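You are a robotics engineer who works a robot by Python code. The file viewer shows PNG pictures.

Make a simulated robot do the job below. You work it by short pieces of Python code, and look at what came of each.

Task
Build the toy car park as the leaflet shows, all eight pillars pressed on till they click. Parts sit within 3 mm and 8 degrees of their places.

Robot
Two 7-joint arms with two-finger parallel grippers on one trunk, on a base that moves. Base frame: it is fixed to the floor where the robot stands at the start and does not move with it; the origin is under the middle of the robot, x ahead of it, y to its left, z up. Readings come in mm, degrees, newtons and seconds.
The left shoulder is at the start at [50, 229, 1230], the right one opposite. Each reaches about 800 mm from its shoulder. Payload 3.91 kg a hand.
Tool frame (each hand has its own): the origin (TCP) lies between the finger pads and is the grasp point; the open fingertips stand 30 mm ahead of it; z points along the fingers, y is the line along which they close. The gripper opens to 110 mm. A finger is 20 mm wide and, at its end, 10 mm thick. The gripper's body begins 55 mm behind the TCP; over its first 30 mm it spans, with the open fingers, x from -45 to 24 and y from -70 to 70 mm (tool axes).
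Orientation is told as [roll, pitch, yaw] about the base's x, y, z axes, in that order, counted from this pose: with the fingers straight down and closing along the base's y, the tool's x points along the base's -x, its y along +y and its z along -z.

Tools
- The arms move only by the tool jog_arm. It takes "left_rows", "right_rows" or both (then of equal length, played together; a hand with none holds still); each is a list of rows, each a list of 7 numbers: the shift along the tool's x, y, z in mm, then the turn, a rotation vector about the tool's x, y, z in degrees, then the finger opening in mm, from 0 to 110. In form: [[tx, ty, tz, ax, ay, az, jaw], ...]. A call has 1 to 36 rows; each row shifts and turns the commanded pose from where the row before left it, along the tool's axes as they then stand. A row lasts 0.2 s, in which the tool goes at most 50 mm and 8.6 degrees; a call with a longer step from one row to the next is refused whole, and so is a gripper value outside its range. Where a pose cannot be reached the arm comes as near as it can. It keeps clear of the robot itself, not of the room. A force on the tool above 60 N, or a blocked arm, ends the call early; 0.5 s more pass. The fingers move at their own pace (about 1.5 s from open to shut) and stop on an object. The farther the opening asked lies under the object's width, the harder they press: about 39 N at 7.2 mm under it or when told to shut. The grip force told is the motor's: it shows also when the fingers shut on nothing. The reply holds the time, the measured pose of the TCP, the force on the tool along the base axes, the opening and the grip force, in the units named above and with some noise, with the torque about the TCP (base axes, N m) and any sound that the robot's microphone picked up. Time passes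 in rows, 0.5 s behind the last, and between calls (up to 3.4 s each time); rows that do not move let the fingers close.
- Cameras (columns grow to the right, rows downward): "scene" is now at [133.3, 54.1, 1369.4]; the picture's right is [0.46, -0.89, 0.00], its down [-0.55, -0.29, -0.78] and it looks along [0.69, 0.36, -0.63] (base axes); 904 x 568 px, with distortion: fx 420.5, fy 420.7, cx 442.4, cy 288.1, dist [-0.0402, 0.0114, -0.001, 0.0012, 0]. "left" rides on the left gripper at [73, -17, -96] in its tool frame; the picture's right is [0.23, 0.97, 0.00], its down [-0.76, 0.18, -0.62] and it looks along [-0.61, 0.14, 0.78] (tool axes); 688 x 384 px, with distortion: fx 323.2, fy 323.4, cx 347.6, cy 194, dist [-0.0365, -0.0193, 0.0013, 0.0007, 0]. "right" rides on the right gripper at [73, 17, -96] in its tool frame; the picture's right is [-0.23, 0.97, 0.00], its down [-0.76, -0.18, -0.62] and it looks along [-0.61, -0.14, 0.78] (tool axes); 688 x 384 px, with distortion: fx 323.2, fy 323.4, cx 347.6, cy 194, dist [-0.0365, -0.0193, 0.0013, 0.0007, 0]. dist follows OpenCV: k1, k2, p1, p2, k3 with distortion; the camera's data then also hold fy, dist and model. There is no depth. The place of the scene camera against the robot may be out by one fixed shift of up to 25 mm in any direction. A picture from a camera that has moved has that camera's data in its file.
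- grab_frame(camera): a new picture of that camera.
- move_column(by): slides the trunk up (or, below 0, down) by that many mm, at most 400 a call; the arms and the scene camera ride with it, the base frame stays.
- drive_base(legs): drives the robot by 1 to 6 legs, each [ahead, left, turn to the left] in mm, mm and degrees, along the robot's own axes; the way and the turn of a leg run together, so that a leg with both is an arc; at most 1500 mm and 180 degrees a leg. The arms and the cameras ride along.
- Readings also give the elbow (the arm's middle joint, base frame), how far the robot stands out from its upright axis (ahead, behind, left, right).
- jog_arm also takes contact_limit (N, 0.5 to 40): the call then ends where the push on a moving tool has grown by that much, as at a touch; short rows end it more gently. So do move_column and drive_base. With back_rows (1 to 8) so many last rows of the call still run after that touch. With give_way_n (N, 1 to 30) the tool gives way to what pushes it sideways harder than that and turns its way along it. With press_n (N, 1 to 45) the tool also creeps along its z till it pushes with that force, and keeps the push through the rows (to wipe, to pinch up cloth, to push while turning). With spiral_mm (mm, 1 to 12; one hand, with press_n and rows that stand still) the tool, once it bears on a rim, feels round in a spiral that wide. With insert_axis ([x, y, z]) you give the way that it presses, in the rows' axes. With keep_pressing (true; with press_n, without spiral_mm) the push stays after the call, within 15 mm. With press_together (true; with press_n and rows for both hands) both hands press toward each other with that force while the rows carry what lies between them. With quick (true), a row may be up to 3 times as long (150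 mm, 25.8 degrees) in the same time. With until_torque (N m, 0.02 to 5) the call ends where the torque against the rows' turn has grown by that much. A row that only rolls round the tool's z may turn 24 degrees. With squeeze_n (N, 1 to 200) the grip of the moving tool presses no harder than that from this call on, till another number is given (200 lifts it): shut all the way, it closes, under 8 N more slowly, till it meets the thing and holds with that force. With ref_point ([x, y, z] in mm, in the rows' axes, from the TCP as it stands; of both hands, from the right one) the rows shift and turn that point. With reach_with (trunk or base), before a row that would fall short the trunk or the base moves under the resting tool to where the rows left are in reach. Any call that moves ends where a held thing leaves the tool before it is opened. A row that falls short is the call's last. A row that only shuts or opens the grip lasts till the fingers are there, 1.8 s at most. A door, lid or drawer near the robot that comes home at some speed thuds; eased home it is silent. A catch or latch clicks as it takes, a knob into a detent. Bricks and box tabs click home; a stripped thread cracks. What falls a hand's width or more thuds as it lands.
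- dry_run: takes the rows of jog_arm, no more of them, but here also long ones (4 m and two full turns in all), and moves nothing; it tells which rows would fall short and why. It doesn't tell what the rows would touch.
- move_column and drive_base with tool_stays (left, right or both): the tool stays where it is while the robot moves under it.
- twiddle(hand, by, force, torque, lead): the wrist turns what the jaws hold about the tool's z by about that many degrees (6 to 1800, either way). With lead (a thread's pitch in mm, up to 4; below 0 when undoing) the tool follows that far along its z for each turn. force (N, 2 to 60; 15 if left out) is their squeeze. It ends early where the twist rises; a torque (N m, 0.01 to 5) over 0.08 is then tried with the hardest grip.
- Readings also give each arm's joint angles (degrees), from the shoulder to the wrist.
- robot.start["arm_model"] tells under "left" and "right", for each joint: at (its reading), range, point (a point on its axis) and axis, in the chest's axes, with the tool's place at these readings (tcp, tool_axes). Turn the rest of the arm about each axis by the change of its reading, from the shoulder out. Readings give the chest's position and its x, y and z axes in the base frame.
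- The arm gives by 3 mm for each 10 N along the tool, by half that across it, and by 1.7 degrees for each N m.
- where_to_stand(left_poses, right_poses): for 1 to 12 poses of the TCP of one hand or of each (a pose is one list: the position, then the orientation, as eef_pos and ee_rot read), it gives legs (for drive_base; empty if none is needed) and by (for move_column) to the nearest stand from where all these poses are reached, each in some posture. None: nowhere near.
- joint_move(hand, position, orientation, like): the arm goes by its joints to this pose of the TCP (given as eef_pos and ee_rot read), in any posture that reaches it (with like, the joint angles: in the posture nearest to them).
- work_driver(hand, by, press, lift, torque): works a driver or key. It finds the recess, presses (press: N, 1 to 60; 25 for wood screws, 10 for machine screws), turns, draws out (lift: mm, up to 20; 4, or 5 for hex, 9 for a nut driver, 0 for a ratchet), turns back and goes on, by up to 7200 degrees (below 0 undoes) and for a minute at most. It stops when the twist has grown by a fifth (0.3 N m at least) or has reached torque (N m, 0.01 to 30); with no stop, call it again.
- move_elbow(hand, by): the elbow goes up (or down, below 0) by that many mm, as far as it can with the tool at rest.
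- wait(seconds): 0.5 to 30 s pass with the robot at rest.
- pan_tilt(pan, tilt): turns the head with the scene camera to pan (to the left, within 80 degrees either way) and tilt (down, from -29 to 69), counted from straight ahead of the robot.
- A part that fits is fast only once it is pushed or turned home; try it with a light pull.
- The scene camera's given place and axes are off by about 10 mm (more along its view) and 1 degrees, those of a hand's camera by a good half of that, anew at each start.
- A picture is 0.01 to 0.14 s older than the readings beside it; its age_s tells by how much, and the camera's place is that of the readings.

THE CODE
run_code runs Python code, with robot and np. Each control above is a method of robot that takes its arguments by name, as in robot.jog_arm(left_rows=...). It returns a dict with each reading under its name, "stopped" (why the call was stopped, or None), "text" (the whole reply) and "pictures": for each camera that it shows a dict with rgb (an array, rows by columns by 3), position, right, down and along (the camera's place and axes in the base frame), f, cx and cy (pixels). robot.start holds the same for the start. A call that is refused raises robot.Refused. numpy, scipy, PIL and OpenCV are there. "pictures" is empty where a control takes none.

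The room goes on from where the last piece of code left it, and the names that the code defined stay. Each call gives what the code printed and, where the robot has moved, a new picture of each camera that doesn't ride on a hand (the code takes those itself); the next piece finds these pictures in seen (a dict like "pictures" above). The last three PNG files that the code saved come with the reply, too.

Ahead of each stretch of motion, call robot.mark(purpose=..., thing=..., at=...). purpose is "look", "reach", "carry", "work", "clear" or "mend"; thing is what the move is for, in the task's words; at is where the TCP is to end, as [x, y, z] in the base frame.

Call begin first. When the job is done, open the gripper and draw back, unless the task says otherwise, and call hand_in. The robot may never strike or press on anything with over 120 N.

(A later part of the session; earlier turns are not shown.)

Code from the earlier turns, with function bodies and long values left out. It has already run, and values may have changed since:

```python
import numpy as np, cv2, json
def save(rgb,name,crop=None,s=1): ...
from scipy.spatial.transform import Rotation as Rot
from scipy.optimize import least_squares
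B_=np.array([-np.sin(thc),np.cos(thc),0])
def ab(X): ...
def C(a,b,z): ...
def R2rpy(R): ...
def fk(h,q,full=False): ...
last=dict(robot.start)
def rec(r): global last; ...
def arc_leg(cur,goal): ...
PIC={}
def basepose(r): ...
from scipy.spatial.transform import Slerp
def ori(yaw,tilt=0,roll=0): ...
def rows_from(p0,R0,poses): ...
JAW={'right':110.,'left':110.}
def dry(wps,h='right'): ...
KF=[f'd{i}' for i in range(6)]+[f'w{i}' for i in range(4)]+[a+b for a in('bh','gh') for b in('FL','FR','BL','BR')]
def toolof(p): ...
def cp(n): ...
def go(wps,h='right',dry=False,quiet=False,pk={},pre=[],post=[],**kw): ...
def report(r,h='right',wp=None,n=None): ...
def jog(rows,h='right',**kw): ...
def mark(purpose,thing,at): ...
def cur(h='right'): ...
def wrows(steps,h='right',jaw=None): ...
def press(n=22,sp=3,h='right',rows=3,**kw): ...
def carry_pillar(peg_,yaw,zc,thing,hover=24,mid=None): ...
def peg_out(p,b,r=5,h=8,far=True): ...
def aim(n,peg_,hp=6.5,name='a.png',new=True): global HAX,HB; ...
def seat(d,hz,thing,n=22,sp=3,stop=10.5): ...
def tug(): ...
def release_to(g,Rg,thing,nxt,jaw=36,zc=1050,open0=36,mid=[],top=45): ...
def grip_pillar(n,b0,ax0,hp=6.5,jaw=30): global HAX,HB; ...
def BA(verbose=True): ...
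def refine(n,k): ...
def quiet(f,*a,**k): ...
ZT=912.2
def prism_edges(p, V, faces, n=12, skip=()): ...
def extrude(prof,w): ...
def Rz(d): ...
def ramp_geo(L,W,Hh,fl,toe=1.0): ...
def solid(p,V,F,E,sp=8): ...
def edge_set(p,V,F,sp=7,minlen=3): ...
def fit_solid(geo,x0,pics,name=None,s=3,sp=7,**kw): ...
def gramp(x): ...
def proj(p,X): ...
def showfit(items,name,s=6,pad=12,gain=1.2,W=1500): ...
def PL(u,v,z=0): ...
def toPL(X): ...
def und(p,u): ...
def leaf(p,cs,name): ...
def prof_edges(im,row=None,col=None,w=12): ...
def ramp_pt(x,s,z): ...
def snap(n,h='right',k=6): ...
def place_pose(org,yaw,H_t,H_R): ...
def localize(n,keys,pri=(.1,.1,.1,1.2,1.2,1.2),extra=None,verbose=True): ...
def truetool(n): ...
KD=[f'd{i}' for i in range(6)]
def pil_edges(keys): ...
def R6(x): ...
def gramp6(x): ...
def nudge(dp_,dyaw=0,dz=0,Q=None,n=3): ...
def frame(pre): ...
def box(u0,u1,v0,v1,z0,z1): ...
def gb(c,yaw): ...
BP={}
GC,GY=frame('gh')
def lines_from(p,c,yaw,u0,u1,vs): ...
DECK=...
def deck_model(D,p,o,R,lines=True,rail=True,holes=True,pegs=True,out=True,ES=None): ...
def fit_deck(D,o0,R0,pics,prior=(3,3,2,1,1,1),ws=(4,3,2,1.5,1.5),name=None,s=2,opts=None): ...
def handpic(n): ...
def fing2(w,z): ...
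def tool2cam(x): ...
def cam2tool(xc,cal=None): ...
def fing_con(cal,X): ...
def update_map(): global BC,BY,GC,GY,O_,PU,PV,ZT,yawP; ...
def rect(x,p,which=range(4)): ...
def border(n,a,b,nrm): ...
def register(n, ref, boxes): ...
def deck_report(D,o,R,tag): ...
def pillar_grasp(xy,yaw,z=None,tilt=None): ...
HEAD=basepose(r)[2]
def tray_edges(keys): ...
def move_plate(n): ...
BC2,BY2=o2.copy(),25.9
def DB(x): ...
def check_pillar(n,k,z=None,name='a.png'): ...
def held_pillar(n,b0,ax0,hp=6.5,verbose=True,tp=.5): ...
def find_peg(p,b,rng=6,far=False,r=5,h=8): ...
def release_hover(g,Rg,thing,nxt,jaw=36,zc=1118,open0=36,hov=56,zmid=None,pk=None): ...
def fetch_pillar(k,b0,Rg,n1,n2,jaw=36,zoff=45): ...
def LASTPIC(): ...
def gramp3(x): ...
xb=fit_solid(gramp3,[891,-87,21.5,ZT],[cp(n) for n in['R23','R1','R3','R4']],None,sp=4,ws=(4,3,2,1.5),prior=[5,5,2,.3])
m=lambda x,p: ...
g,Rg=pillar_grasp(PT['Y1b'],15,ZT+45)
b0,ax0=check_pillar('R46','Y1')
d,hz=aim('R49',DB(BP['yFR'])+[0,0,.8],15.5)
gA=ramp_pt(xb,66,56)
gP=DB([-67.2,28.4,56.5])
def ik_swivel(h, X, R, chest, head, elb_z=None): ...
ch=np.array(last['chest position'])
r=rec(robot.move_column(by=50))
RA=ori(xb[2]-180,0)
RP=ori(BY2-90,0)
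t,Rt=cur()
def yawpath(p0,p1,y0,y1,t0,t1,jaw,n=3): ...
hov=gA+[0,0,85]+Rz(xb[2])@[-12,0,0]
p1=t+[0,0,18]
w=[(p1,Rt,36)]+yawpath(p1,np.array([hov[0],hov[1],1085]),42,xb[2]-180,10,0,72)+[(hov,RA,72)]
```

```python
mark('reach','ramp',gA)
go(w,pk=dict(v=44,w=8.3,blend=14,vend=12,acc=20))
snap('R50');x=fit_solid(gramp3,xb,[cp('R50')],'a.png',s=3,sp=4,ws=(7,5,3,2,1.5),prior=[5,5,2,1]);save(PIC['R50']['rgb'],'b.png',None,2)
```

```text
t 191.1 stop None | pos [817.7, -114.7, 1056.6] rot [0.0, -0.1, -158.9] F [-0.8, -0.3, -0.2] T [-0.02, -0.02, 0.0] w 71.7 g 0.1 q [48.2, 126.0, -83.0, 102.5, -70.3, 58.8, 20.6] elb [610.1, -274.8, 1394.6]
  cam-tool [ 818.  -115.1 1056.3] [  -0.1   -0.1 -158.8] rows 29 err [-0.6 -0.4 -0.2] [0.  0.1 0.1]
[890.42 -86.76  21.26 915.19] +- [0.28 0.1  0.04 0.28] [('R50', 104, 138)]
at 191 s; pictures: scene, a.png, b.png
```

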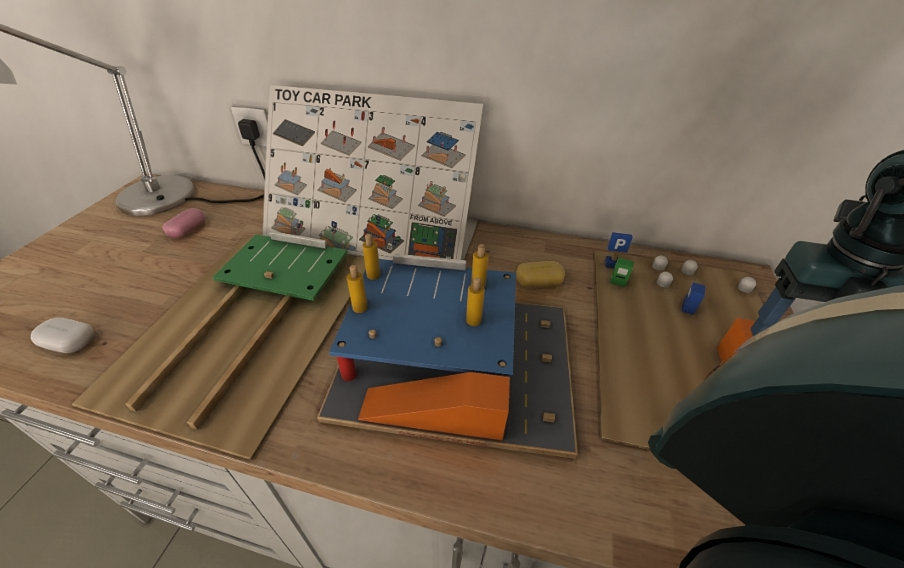

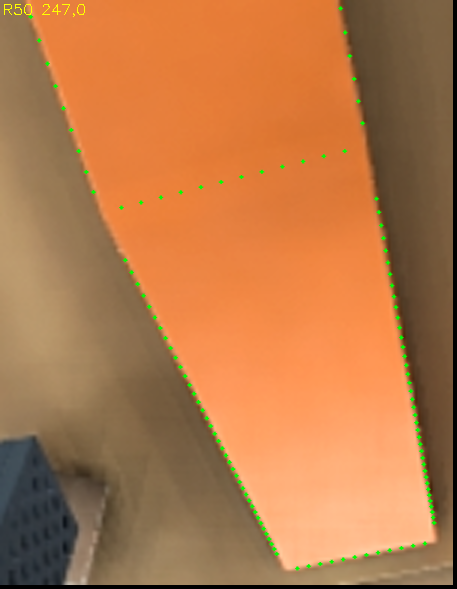

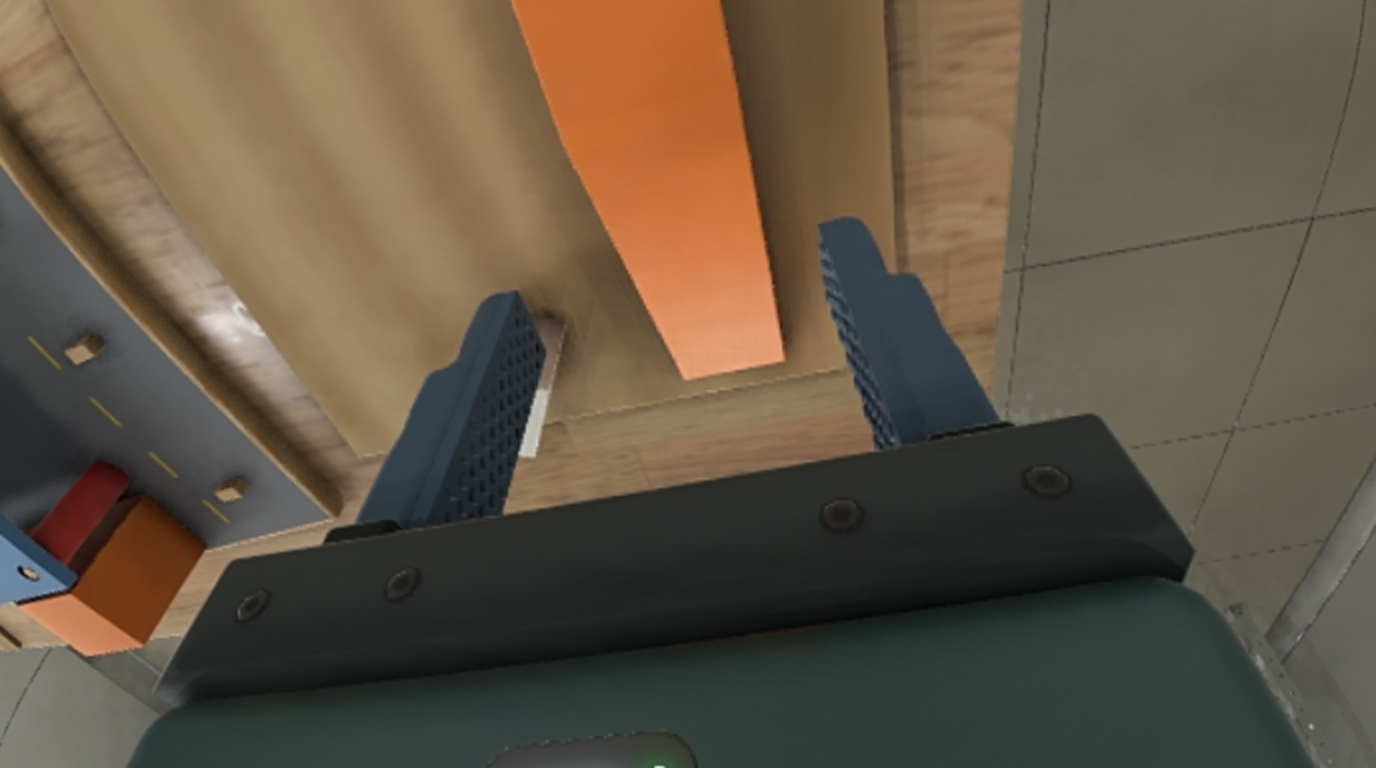

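```python
xB=x.copy();g=ramp_pt(x,66,56)+[0,0,x[3]-ZT];Rg=ori(x[2]-180,0)
go([(g+[0,0,45],Rg,72),(g,Rg,72)],pk=dict(v=28,acc=10,vend=6))
snap('R51');x=fit_solid(gramp3,xB,[cp('R51')],'c.png',s=2,sp=3,ws=(6,4,3,2,1.5),prior=[1.5,5,2,1])
t,Rt=toolof(PIC['R51']);e=Rt.T@(ramp_pt(x,66,56)+[0,0,x[3]-ZT]-t);print('grip pt in tool',e,'yaw diff',x[2]-180-R2rpy(Rt)[2])
assert abs(e[1])<4
RH_t=Rt.T@(np.array([x[0],x[1],x[3]])-t);RH_R=Rt.T@Rz(x[2]);RH_t[1]=0
jog(([[0,e[1],0,0,0,0,62]] if abs(e[1])>.8 else [])+[[0,0,0,0,0,0,0]]);t,Rt=cur()
BC2[2]=992.0
gp,Rp=place_pose(DB([-67.1,68.9+25,0]),BY2+90,RH_t,RH_R);print(gp,R2rpy(Rp))
mark('carry','ramp',gp);zc=gp[2]+30
U2,V2=Rz(BY2)[:,0],Rz(BY2)[:,1]
a=gp-U2*15-V2*200;a[2]=zc;b=gp-U2*8-V2*20;b[2]=zc
w=[(np.array([t[0],t[1],zc]),Rt,0),(a,Rp,0),(b,Rp,0),(gp+[0,0,20]-U2*1,Rp,0)]
pk=dict(v=40,w=7,blend=28,vend=5)
rr=go(w,dry=True,pk=pk);assert 'every row' in rr['text']
go(w,pk=pk)
p=snap('R52');save(p['rgb'],'a.png',None,2);S13=snap('S13','scene',8);save(S13['rgb'],'b.png',(290,230,610,460),4)
```

```text
t 193.0 stop None | pos [829.2, -111.2, 970.3] rot [0.0, -0.1, -158.9] F [0.3, -0.7, 0.0] T [-0.01, -0.01, 0.03] w 71.7 g 0.1 q [46.4, 115.1, -92.7, 95.7, -71.8, 47.0, 20.9] elb [650.2, -247.1, 1360.7]
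  cam-tool [ 828.8 -110.3  971.1] [  -0.    -0.1 -158.8] rows 7 err [-0.2  0.4 -0.1] [-0.   0.1 -0.1]
[891.14 -86.08  21.01 915.87] +- [0.03 0.04 0.04 0.07] [('R51', 104, 244)]
grip pt in tool [ 0.9 -0.2 -0.8] yaw diff -0.15446051183747045
t 194.1 stop None | pos [829.5, -110.0, 971.2] rot [0.0, -0.1, -158.9] F [-0.3, 0.6, -0.8] T [-0.01, -0.04, 0.01] w 49.8 g 39.3 q [46.4, 115.0, -92.6, 95.5, -71.8, 47.0, 20.9] elb [649.3, -247.3, 1364.3]
  cam-tool [ 828.5 -110.2  971. ] [  -0.1   -0.1 -158.8]
[ 563.6  310.9 1047.2] [ -0.   -0.1 -63.9]
27 every row is in reach
t 200.0 stop None | pos [563.1, 309.3, 1066.8] rot [0.1, -0.2, -63.9] F [-0.7, 0.3, -2.7] T [0.02, 0.01, -0.01] w 49.8 g 39.3 q [65.6, 49.1, -63.0, 104.0, -103.6, 101.5, 2.9] elb [687.9, 41.9, 1204.2]
  cam-tool [ 563.6  309.6 1066.4] [  0.1  -0.2 -63.8] rows 27 err [ 0.9 -0.9 -0.8] [-0.  -0.1  0.1]
at 200 s; pictures: scene, c.png, a.png, b.png
```

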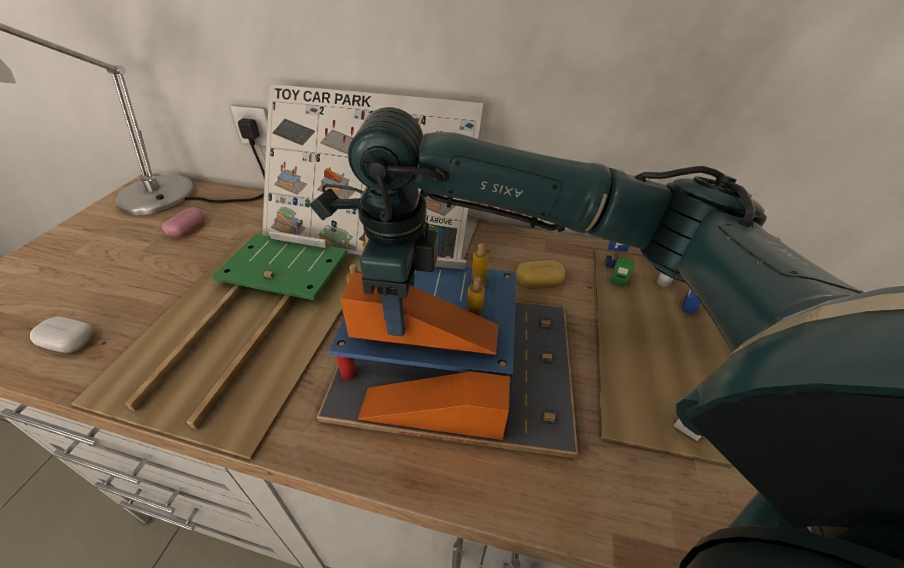

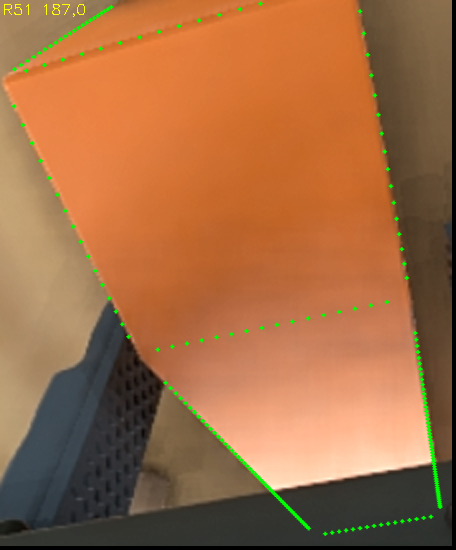

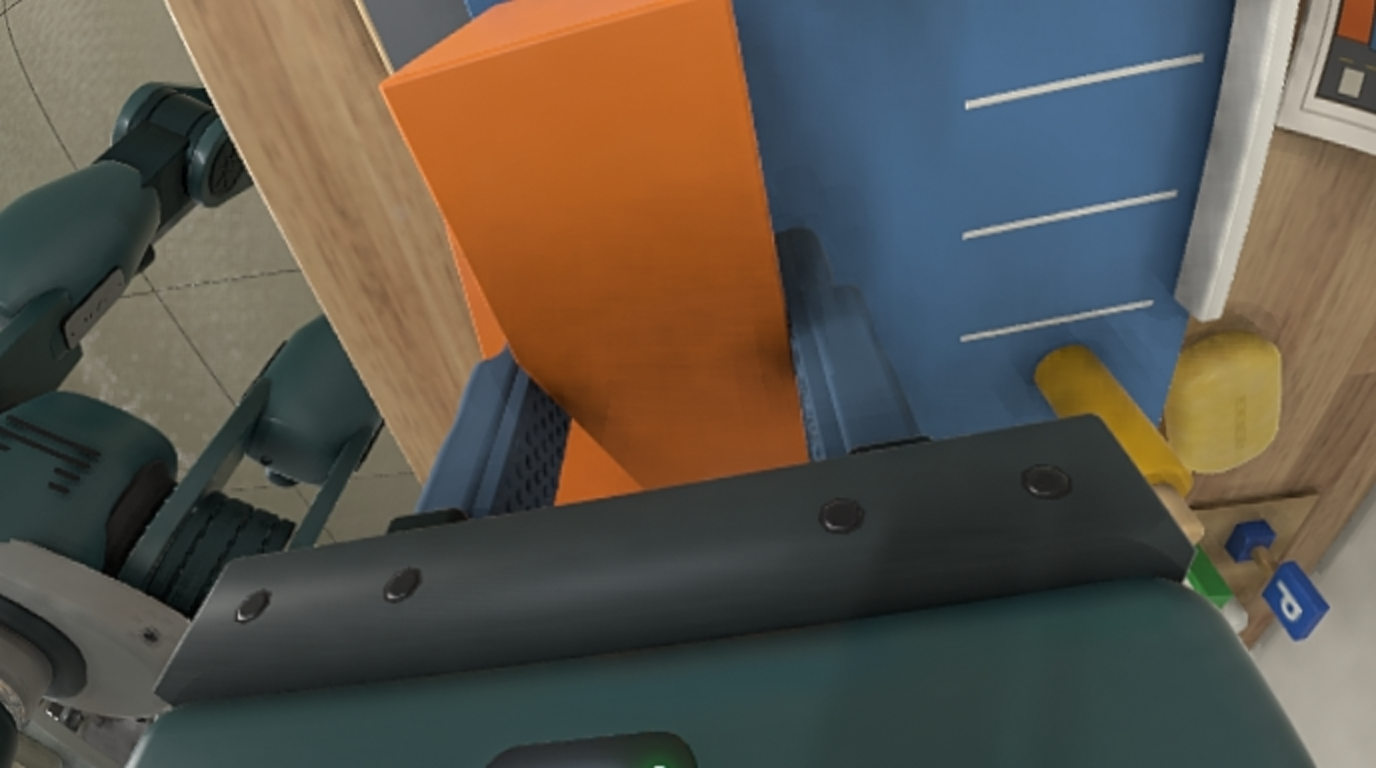

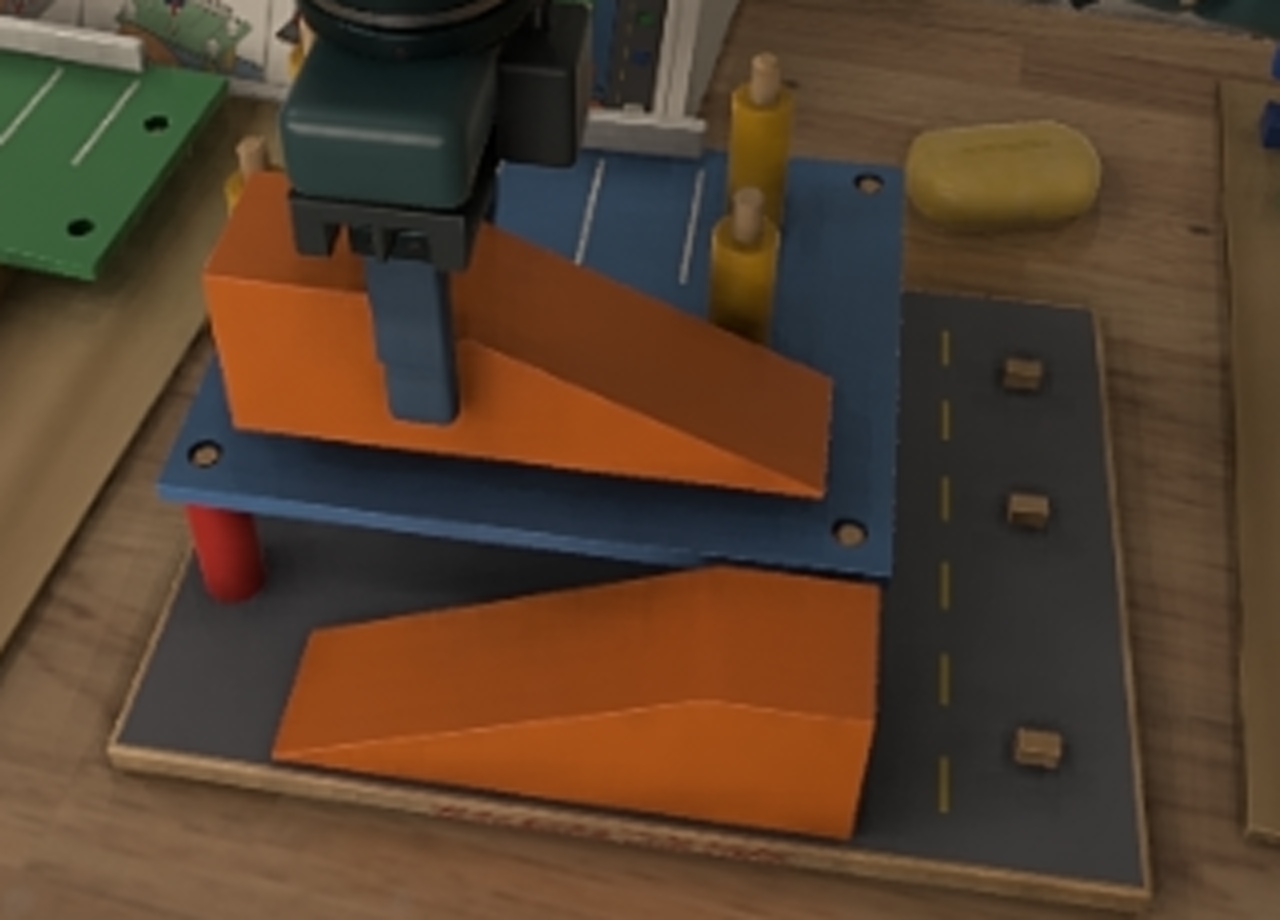

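```python
def rel(oD,RD,oR,RR,tag):
    o=RD.T@(oR-oD);R=RD.T@RR;print(tag,'sockets',o+R@[-25,0,0],o+R@[-115,0,0],'rot',np.round(Rot.from_matrix(R).as_euler('xyz',degrees=True),2).tolist());return o,R
print('pegs',BP['q1'],BP['q2'])
p=cp('R52');oD,RD=fit_deck(DECK['blue'],BC2,Rz(BY2),[p],prior=(3,3,1.5,.15,.15,.5),ws=(5,3,2,1.5),name='a.png',opts=dict(pegs=False,holes=False,out=False))
t,Rt=toolof(PIC['R52']);o=t+Rt@RH_t;e=Rot.from_matrix(Rt@RH_R).as_euler('xyz',degrees=True)
rel(oD,RD,o,Rt@RH_R,'hand, as gripped')
x=fit_solid(gramp6,[*o,e[2],e[0],e[1]],[p],'c.png',s=2,sp=3,ws=(3,2,1.5),prior=[1,1,1,.3,.2,.3]);rel(oD,RD,x[:3],R6(x),'hand fit')
localize('S13',KD+KF[14:],pri=(.15,.15,.15,3,3,3),extra=pil_edges(['FL']))
p=cp('S13');oS,RS=fit_deck(DECK['blue'],BC2,Rz(BY2),[p],prior=(3,3,.3,.1,.1,.5),ws=(3,2,1.5),opts=dict(pegs=False,rail=False))
x=fit_solid(gramp6,[*o,e[2],e[0],e[1]],[p],'b.png',s=4,sp=3,ws=(3,2,1.5),prior=[3,3,.5,.5,.2,.3]);rel(oS,RS,x[:3],R6(x),'scene fit')
print(oD,oS,Rot.from_matrix(RD).as_euler('xyz',degrees=True),Rot.from_matrix(RS).as_euler('xyz',degrees=True))
```

```text
pegs [-67.2  68.8   0. ] [-67.  -20.7  -0. ]
[-0.71  0.06 -0.23 -0.05 -0.1   0.28] +- [0.14 0.13 0.26 0.1  0.11 0.08] [('R52', 115, 173)]
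hand, as gripped sockets [-66.6  67.9  19.6] [-66.9 -22.1  19.6] rot [0.0, 0.03, 89.83]
[ 534.48  368.6  1010.39  116.1     0.1     0.44] +- [0.18 0.11 0.12 0.06 0.16 0.06] [('R52', 105, 244)]
hand fit sockets [-66.8  66.8  19. ] [-66.9 -23.2  19.6] rot [0.2, 0.39, 89.91]
S13 ['d0', 'd1', 'd2', 'd3', 'd4', 'd5', 'ghFL', 'ghFR', 'ghBL', 'ghBR'] dp [-0.01  0.07  0.02  1.56 -0.02  0.77] +- [0.07 0.1  0.05 0.97 0.75 1.03] res 0.40364662474729585
[ 0.16  0.3  -0.23 -0.09  0.12  0.13] +- [0.2  0.08 0.21 0.07 0.06 0.06] [('S13', 200, 270)]
[ 534.38  369.59 1011.86  116.13    0.48    0.51] +- [0.28 0.19 0.35 0.14 0.12 0.15] [('S13', 234, 269)]
scene fit sockets [-67.5  67.3  20.3] [-67.4 -22.7  20.9] rot [0.36, 0.43, 90.1]
[634.9 315.6 991.8] [635.6 316.2 991.8] [-0.  -0.1 26.2] [-0.1  0.1 26. ]
at 200 s; pictures: a.png, c.png, b.png
```

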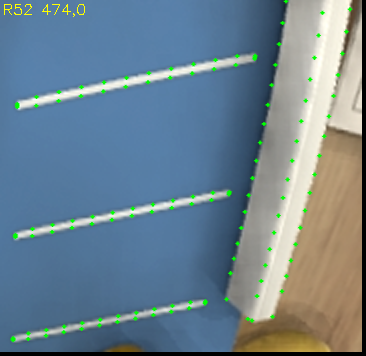

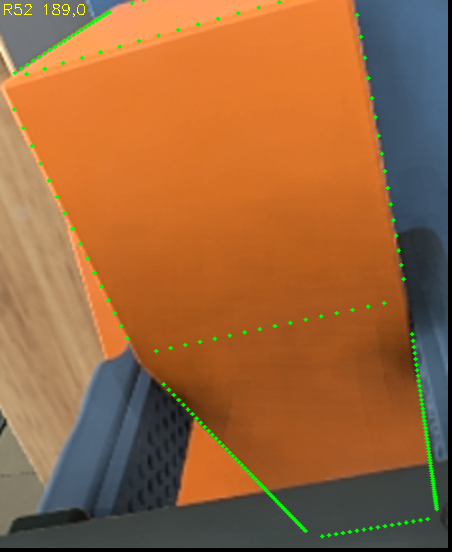

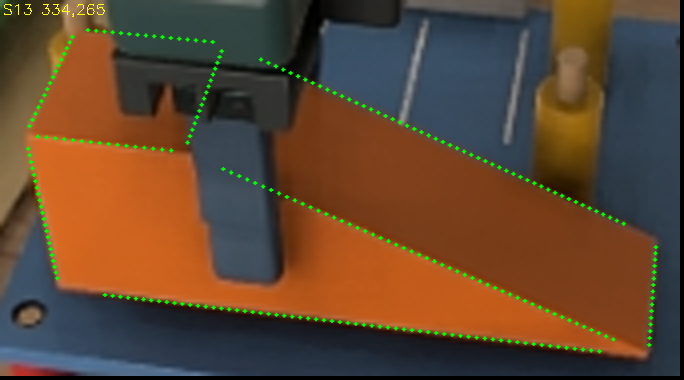

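```python
def lower(dxy,hz,lim=7,over=3.5,dyaw=0,Q=None):
    t,Rt=cur();Q=Rz(dyaw) if Q is None else Q;R1_=Q@Rt;sl=Slerp([0,1],Rot.from_matrix(np.array([Rt,R1_])));ps=[];z=0
    for a,dz in[(.6,3),(1,3)]:
        z+=dz;ps.append((t+[dxy[0]*a,dxy[1]*a,-z],sl(a).as_matrix(),JAW['right']))
    while z<hz+over-1e-6:
        z=min(hz+over,z+(4 if z<hz-14 else 2.5));ps.append((t+[dxy[0],dxy[1],-z],R1_,JAW['right']))
    r=jog(rows_from(t,Rt,ps),contact_limit=lim);t1,_=cur();print('went down',t[2]-t1[2],'of',hz);return r,hz-(t[2]-t1[2])
mark('work','ramp',gp)
r,left=lower(V2*1.8,19.8,lim=8)
p=snap('R53');S14=snap('S14','scene',8);save(S14['rgb'],'b.png',(290,230,610,460),4)
oD,RD=fit_deck(DECK['blue'],BC2,Rz(BY2),[cp('R53')],prior=(3,3,1.5,.15,.15,.5),ws=(5,3,2,1.5),opts=dict(pegs=False,holes=False,out=False))
t,Rt=toolof(PIC['R53']);rel(oD,RD,t+Rt@RH_t,Rt@RH_R,'hand, as gripped')
```

```text
t 202.0 stop stopped in row 7 (right hand): the force on the tool changed by as much as was asked; the commanded pose now lies on the row's line, as far along as the tool got | pos [563.5, 311.5, 1054.4] rot [0.0, -0.1, -63.9] F [-0.7, 0.1, -2.4] T [-0.01, 0.02, 0.03] w 49.8 g 38.5 q [64.6, 48.7, -63.6, 103.5, -104.7, 100.2, 2.7] elb [687.9, 44.1, 1197.2]
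  cam-tool [ 563.1  311.6 1054.5] [  0.   -0.1 -63.9]
   ["stopped in row 7 (right hand): the force on the tool changed by as much as was asked; the commanded pose now lies on the row's line, as far along as the tool got"]
went down 11.914404283043496 of 19.8
[-0.06  0.16 -0.44 -0.07 -0.09  0.31] +- [0.13 0.12 0.24 0.09 0.11 0.08] [('R53', 116, 173)]
hand, as gripped sockets [-66.9  70.    8. ] [-67.2 -20.    7.8] rot [0.06, -0.1, 89.77]
at 202 s; pictures: scene, b.png
```

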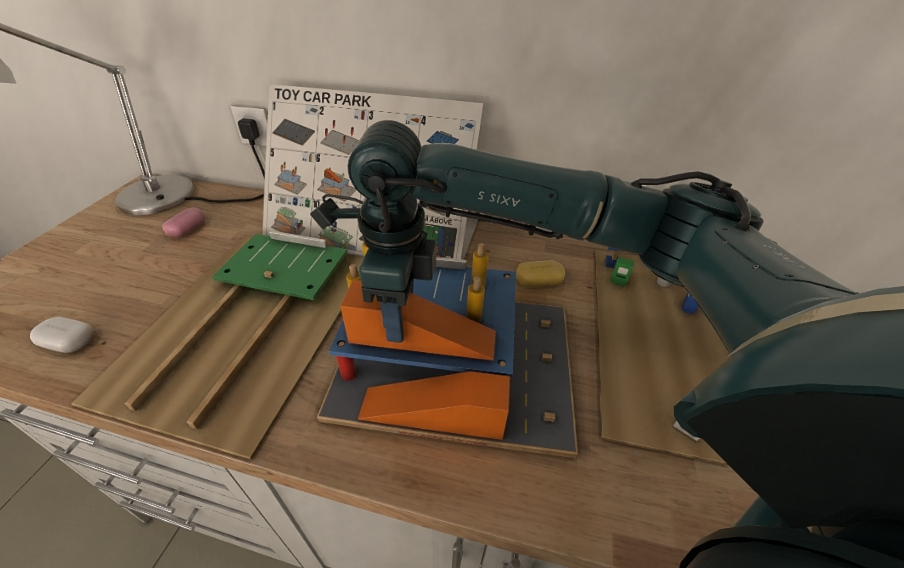

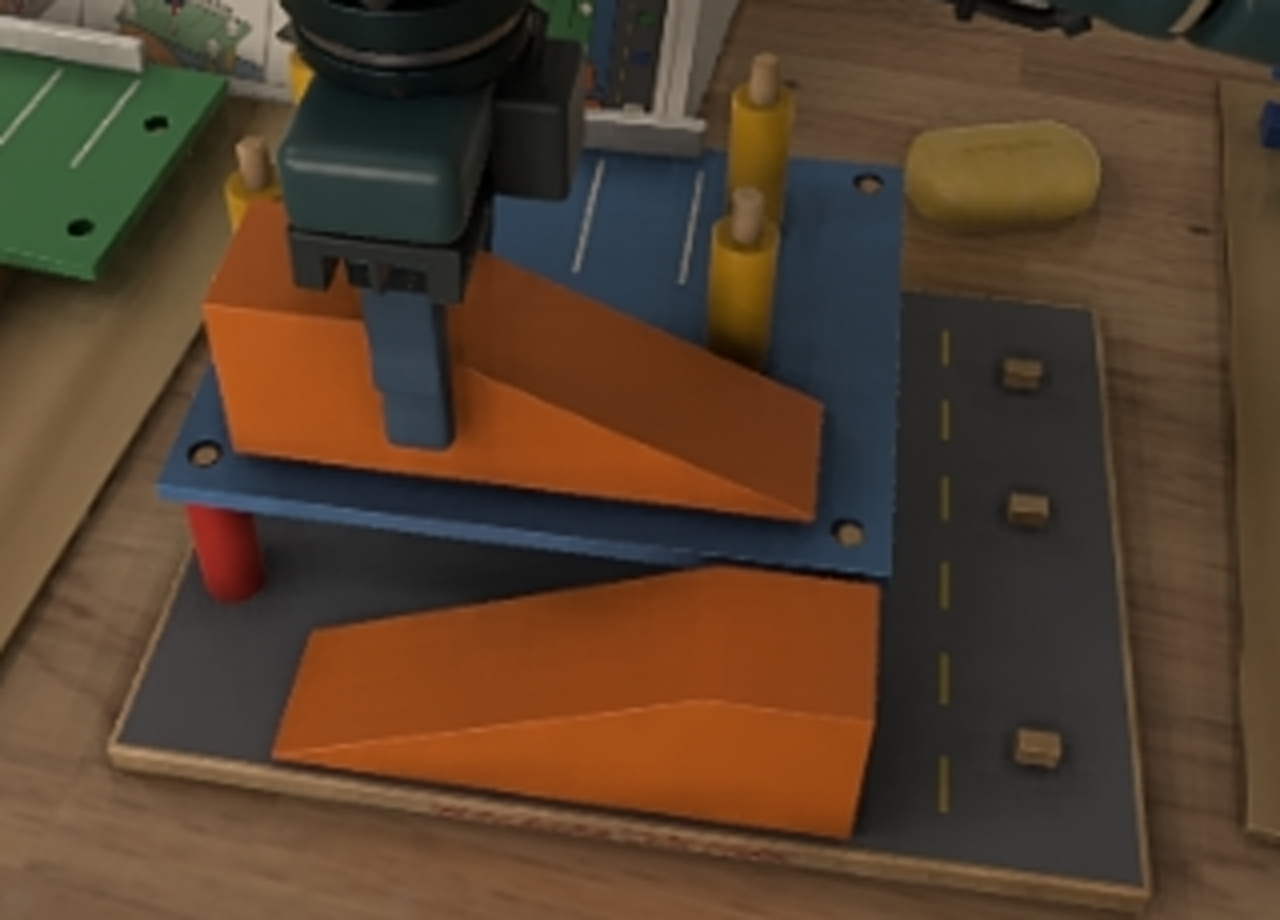

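```python
r=press(14,3)
p=snap('R54');S15=snap('S15','scene',8);save(S15['rgb'],'b.png',(290,230,610,460),4)
oD,RD=fit_deck(DECK['blue'],BC2,Rz(BY2),[cp('R54')],prior=(3,3,1.5,.15,.15,.5),ws=(5,3,2,1.5),opts=dict(pegs=False,holes=False,out=False))
t,Rt=toolof(PIC['R54']);rel(oD,RD,t+Rt@RH_t,Rt@RH_R,'hand, as gripped')
```

```text
t 219.2 stop None | pos [561.0, 309.7, 1047.5] rot [-0.1, 0.3, -62.8] F [0.9, 1.0, -0.5] T [-0.05, -0.04, -0.52] w 49.8 g 38.8 q [63.5, 49.2, -63.8, 104.1, -105.3, 99.0, 1.7] elb [687.4, 39.2, 1193.8]
  cam-tool [ 561.3  309.6 1047.6] [ -0.    0.3 -62.8]
   ['the right tool went since the first touch: [-1.7, -1.7, 0.2]']
[-1.89 -0.41  0.22 -0.07 -0.12  0.46] +- [0.13 0.12 0.23 0.08 0.11 0.08] [('R54', 111, 173)]
hand, as gripped sockets [-68.2  70.1   0.7] [-67.1 -19.9  -0.1] rot [0.1, -0.48, 90.71]
at 219 s; pictures: scene, b.png
```

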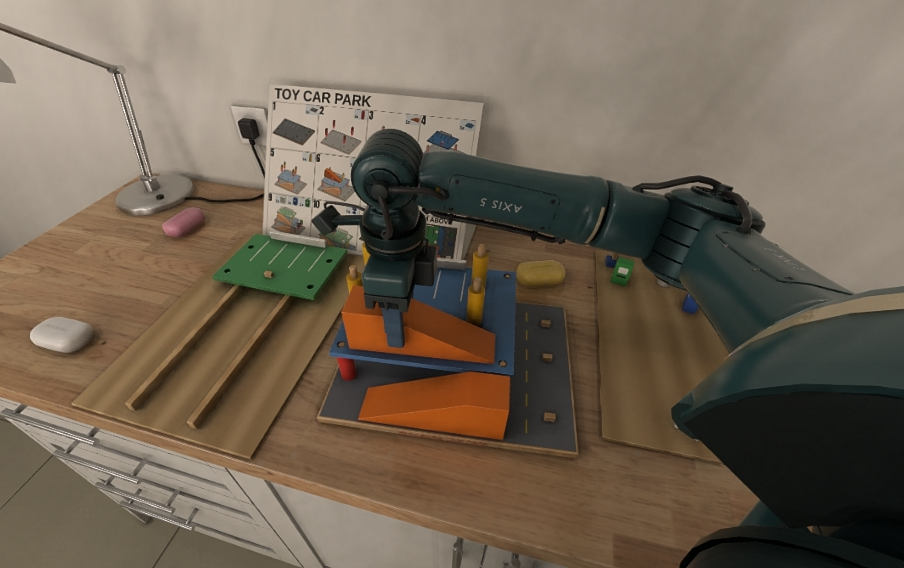

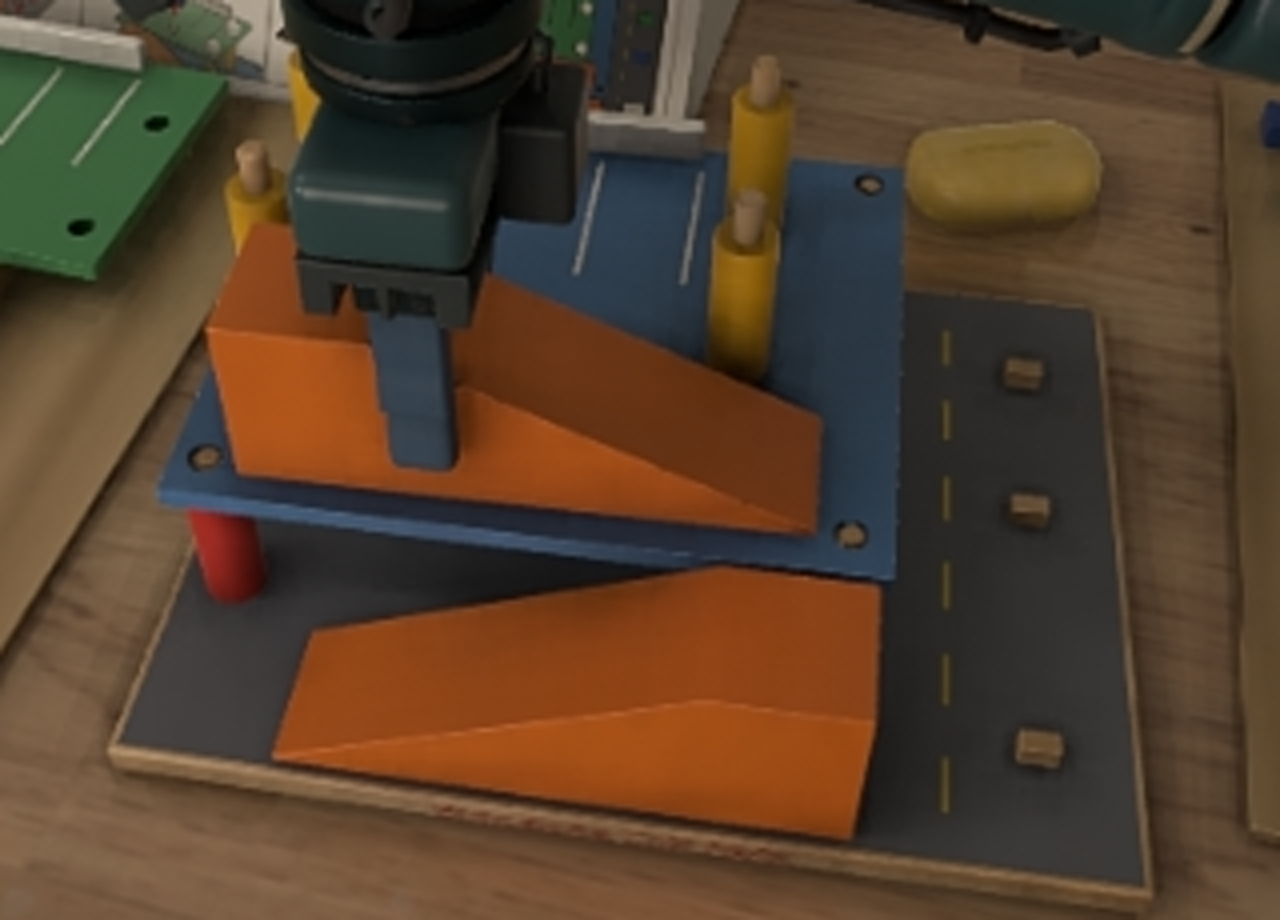

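```python
t,Rt=cur();mark('clear','ramp',t+[0,0,70])
jog([[0,0,0,0,0,0,68]]+wrows([[0,0,10],[0,0,22],[0,0,24],[0,0,14]],jaw=68))
S16=snap('S16','scene',8);snap('R55');save(PIC['R55']['rgb'],'a.png',None,2)
gG=GC+Rz(GY)@[74.5,0,31.5];RG=ori(GY-90,0);print(gG)
for a,b in[(850,406),(900,450),(900,520),(940,600)]:
    r=robot.where_to_stand(right_poses=[[float(v) for v in C(a,b,971)]+[0,0,-70]]);L=r['legs']
    if L:
        bp=basepose(last);q=np.array(bp[:2])+(Rz(bp[2])@[L[0][0],L[0][1],0])[:2];print(a,b,L,r['by'],ab(q))
    else: print(a,b,L)
```

```text
t 221.1 stop None | pos [561.2, 309.2, 1116.0] rot [-0.3, 0.3, -60.9] F [-0.4, 0.6, 0.4] T [0.02, -0.02, 0.02] w 67.6 g 0.0 q [75.5, 50.1, -66.6, 104.4, -95.8, 103.7, 1.8] elb [697.1, 46.7, 1235.1]
  cam-tool [ 561.3  308.9 1116. ] [ -0.3   0.3 -60.8]
[674.  663.3 971. ]
850 406 [[375.0, 300.0, 0.0]] -100.0 [169.7 390.8   0. ]
900 450 [[375.0, 300.0, 0.0], [0.0, 0.0, 30.0]] -100.0 [169.7 390.8   0. ]
900 520 [[375.0, 300.0, 0.0], [0.0, 0.0, 30.0]] -100.0 [169.7 390.8   0. ]
940 600 [[375.0, 300.0, 0.0], [0.0, 0.0, 30.0]] -100.0 [169.7 390.8   0. ]
at 221 s; pictures: scene, a.png
```

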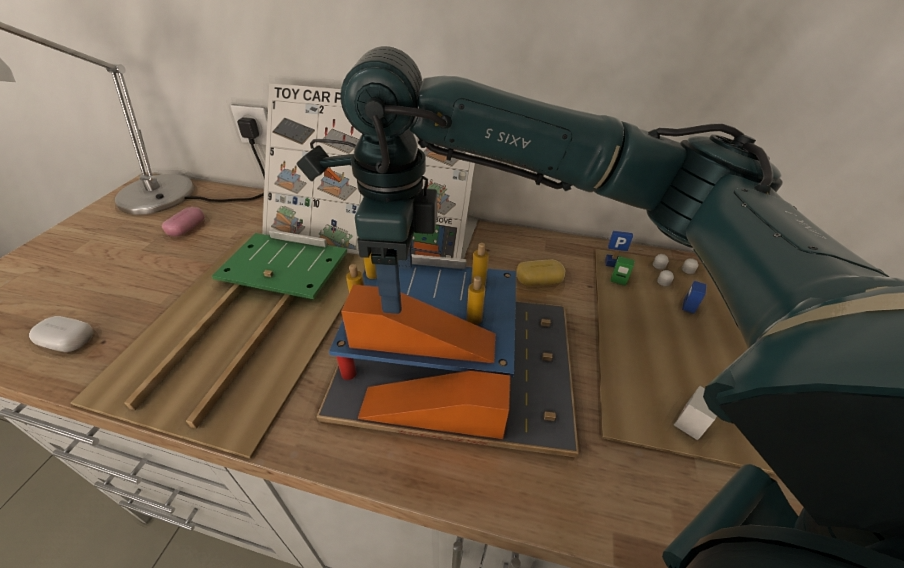

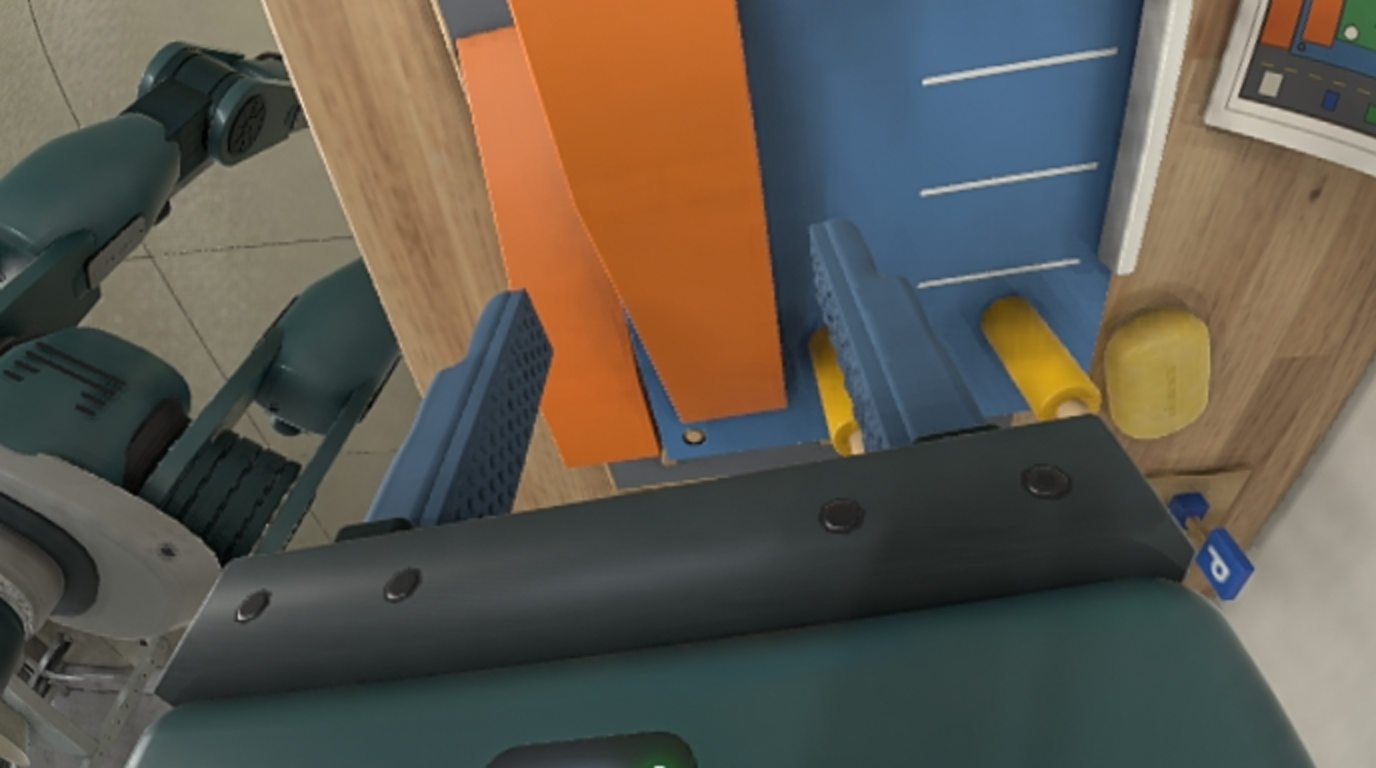

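```python
p=cp('R55');oD,RD=fit_deck(DECK['blue'],BC2,Rz(BY2),[p],prior=(3,3,1.5,.15,.15,.5),ws=(5,3,2,1.5),opts=dict(pegs=False,holes=False,out=False))
x=fit_solid(gramp6,[*DB([-67.1,94,0]),BY2+90,0,0],[p],None,sp=3,ws=(4,3,2,1.5),prior=[2,2,1.5,1,.3,.5]);rel(oD,RD,x[:3],R6(x),'hand fit')
mark('reach','green deck',gG)
shift=380*B_;bp=basepose(last);leg=arc_leg(bp,[bp[0]+shift[0],bp[1]+shift[1],69.2]);print(leg)
r=rec(robot.drive_base(legs=[leg]));report(r);print(basepose(r),ab(basepose(r)[:2]));HEAD=basepose(r)[2]
S17=snap('S17','scene',8)
t,Rt=cur();U3=Rz(GY)[:,0]
w=[(gG+[0,0,75]-U3*20,RG,30),(gG+[0,0,40],RG,30)]
rr=dry(w+[(gG,RG,30),(gG+[0,0,150]-U3*40,RG,30),(DB([94.8,19,130]),ori(BY2-90),30),(DB([94.8,19,99]),ori(BY2-90),30)]);assert 'every row' in rr['text']
go(w,pk=dict(v=40,blend=20,vend=7))
snap('R56');t,Rt=toolof(PIC['R56'])
Dt,DR=fit_deck(DECK['green'],Rt.T@(GC-t),Rt.T@Rz(GY),[handpic('R56')],prior=(3,3,2,.2,.2,.5),ws=(6,4,3,2,1.5),name='a.png',s=3)
print('rail foot in tool',Dt+DR@[74.5,0,0],'rot',np.degrees(Rot.from_matrix(DR@(ori(-90).T).T).as_rotvec()));save(PIC['R56']['rgb'],'b.png',None,2)
```

```text
[-1.55 -0.28  0.19  0.05 -0.07  0.48] +- [0.17 0.14 0.33 0.12 0.13 0.1 ] [('R55', 123, 173)]
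[531.29 369.64 990.42 116.88   0.06   1.2 ] +- [0.32 0.53 0.29 0.1  0.22 0.2 ] [('R55', 143, 244)]
hand fit sockets [-67.8  69.8  -1.2] [-67.  -20.2   0.8] rot [0.13, 1.26, 90.5]
[291.01938416059426, 244.35163778393428, 0.036355672164063435]
t 224.0 stop None | pos [436.4, 667.9, 1114.7] rot [-0.4, 0.3, -60.9] F [-0.1, 0.2, -0.8] T [0.03, -0.03, 0.02] w 67.6 g 0.0 q [75.4, 49.9, -66.5, 104.2, -95.9, 103.7, 1.7] elb [568.7, 405.4, 1234.2]
  cam-tool [ 436.5  669.1 1115.2] [ -0.4   0.3 -60.8]
[51.7, 327.7, 69.16364432783594] [156.6 292.5   0. ]
every row is in reach
t 226.7 stop None | pos [673.4, 663.8, 1011.7] rot [-0.2, 0.0, -69.9] F [0.1, -1.0, -0.5] T [0.0, 0.01, 0.04] w 29.7 g 0.0 q [68.3, 54.4, -67.7, 61.9, -102.8, 88.1, -35.6] elb [575.7, 379.0, 1217.3]
  cam-tool [ 674.1  663.9 1012. ] [ -0.2  -0.  -69.9] rows 11 err [0.1 0.7 1. ] [-0.1  0.2  0.1]
[-1.36 -1.13 -0.12 -0.17 -0.27  0.09] +- [0.04 0.05 0.08 0.05 0.07 0.03] [('R56', 265, 402)]
rail foot in tool [-1.6 -1.5 72.3] rot [-0.4 -0.2  0. ]
at 227 s; pictures: scene, a.png, b.png
```

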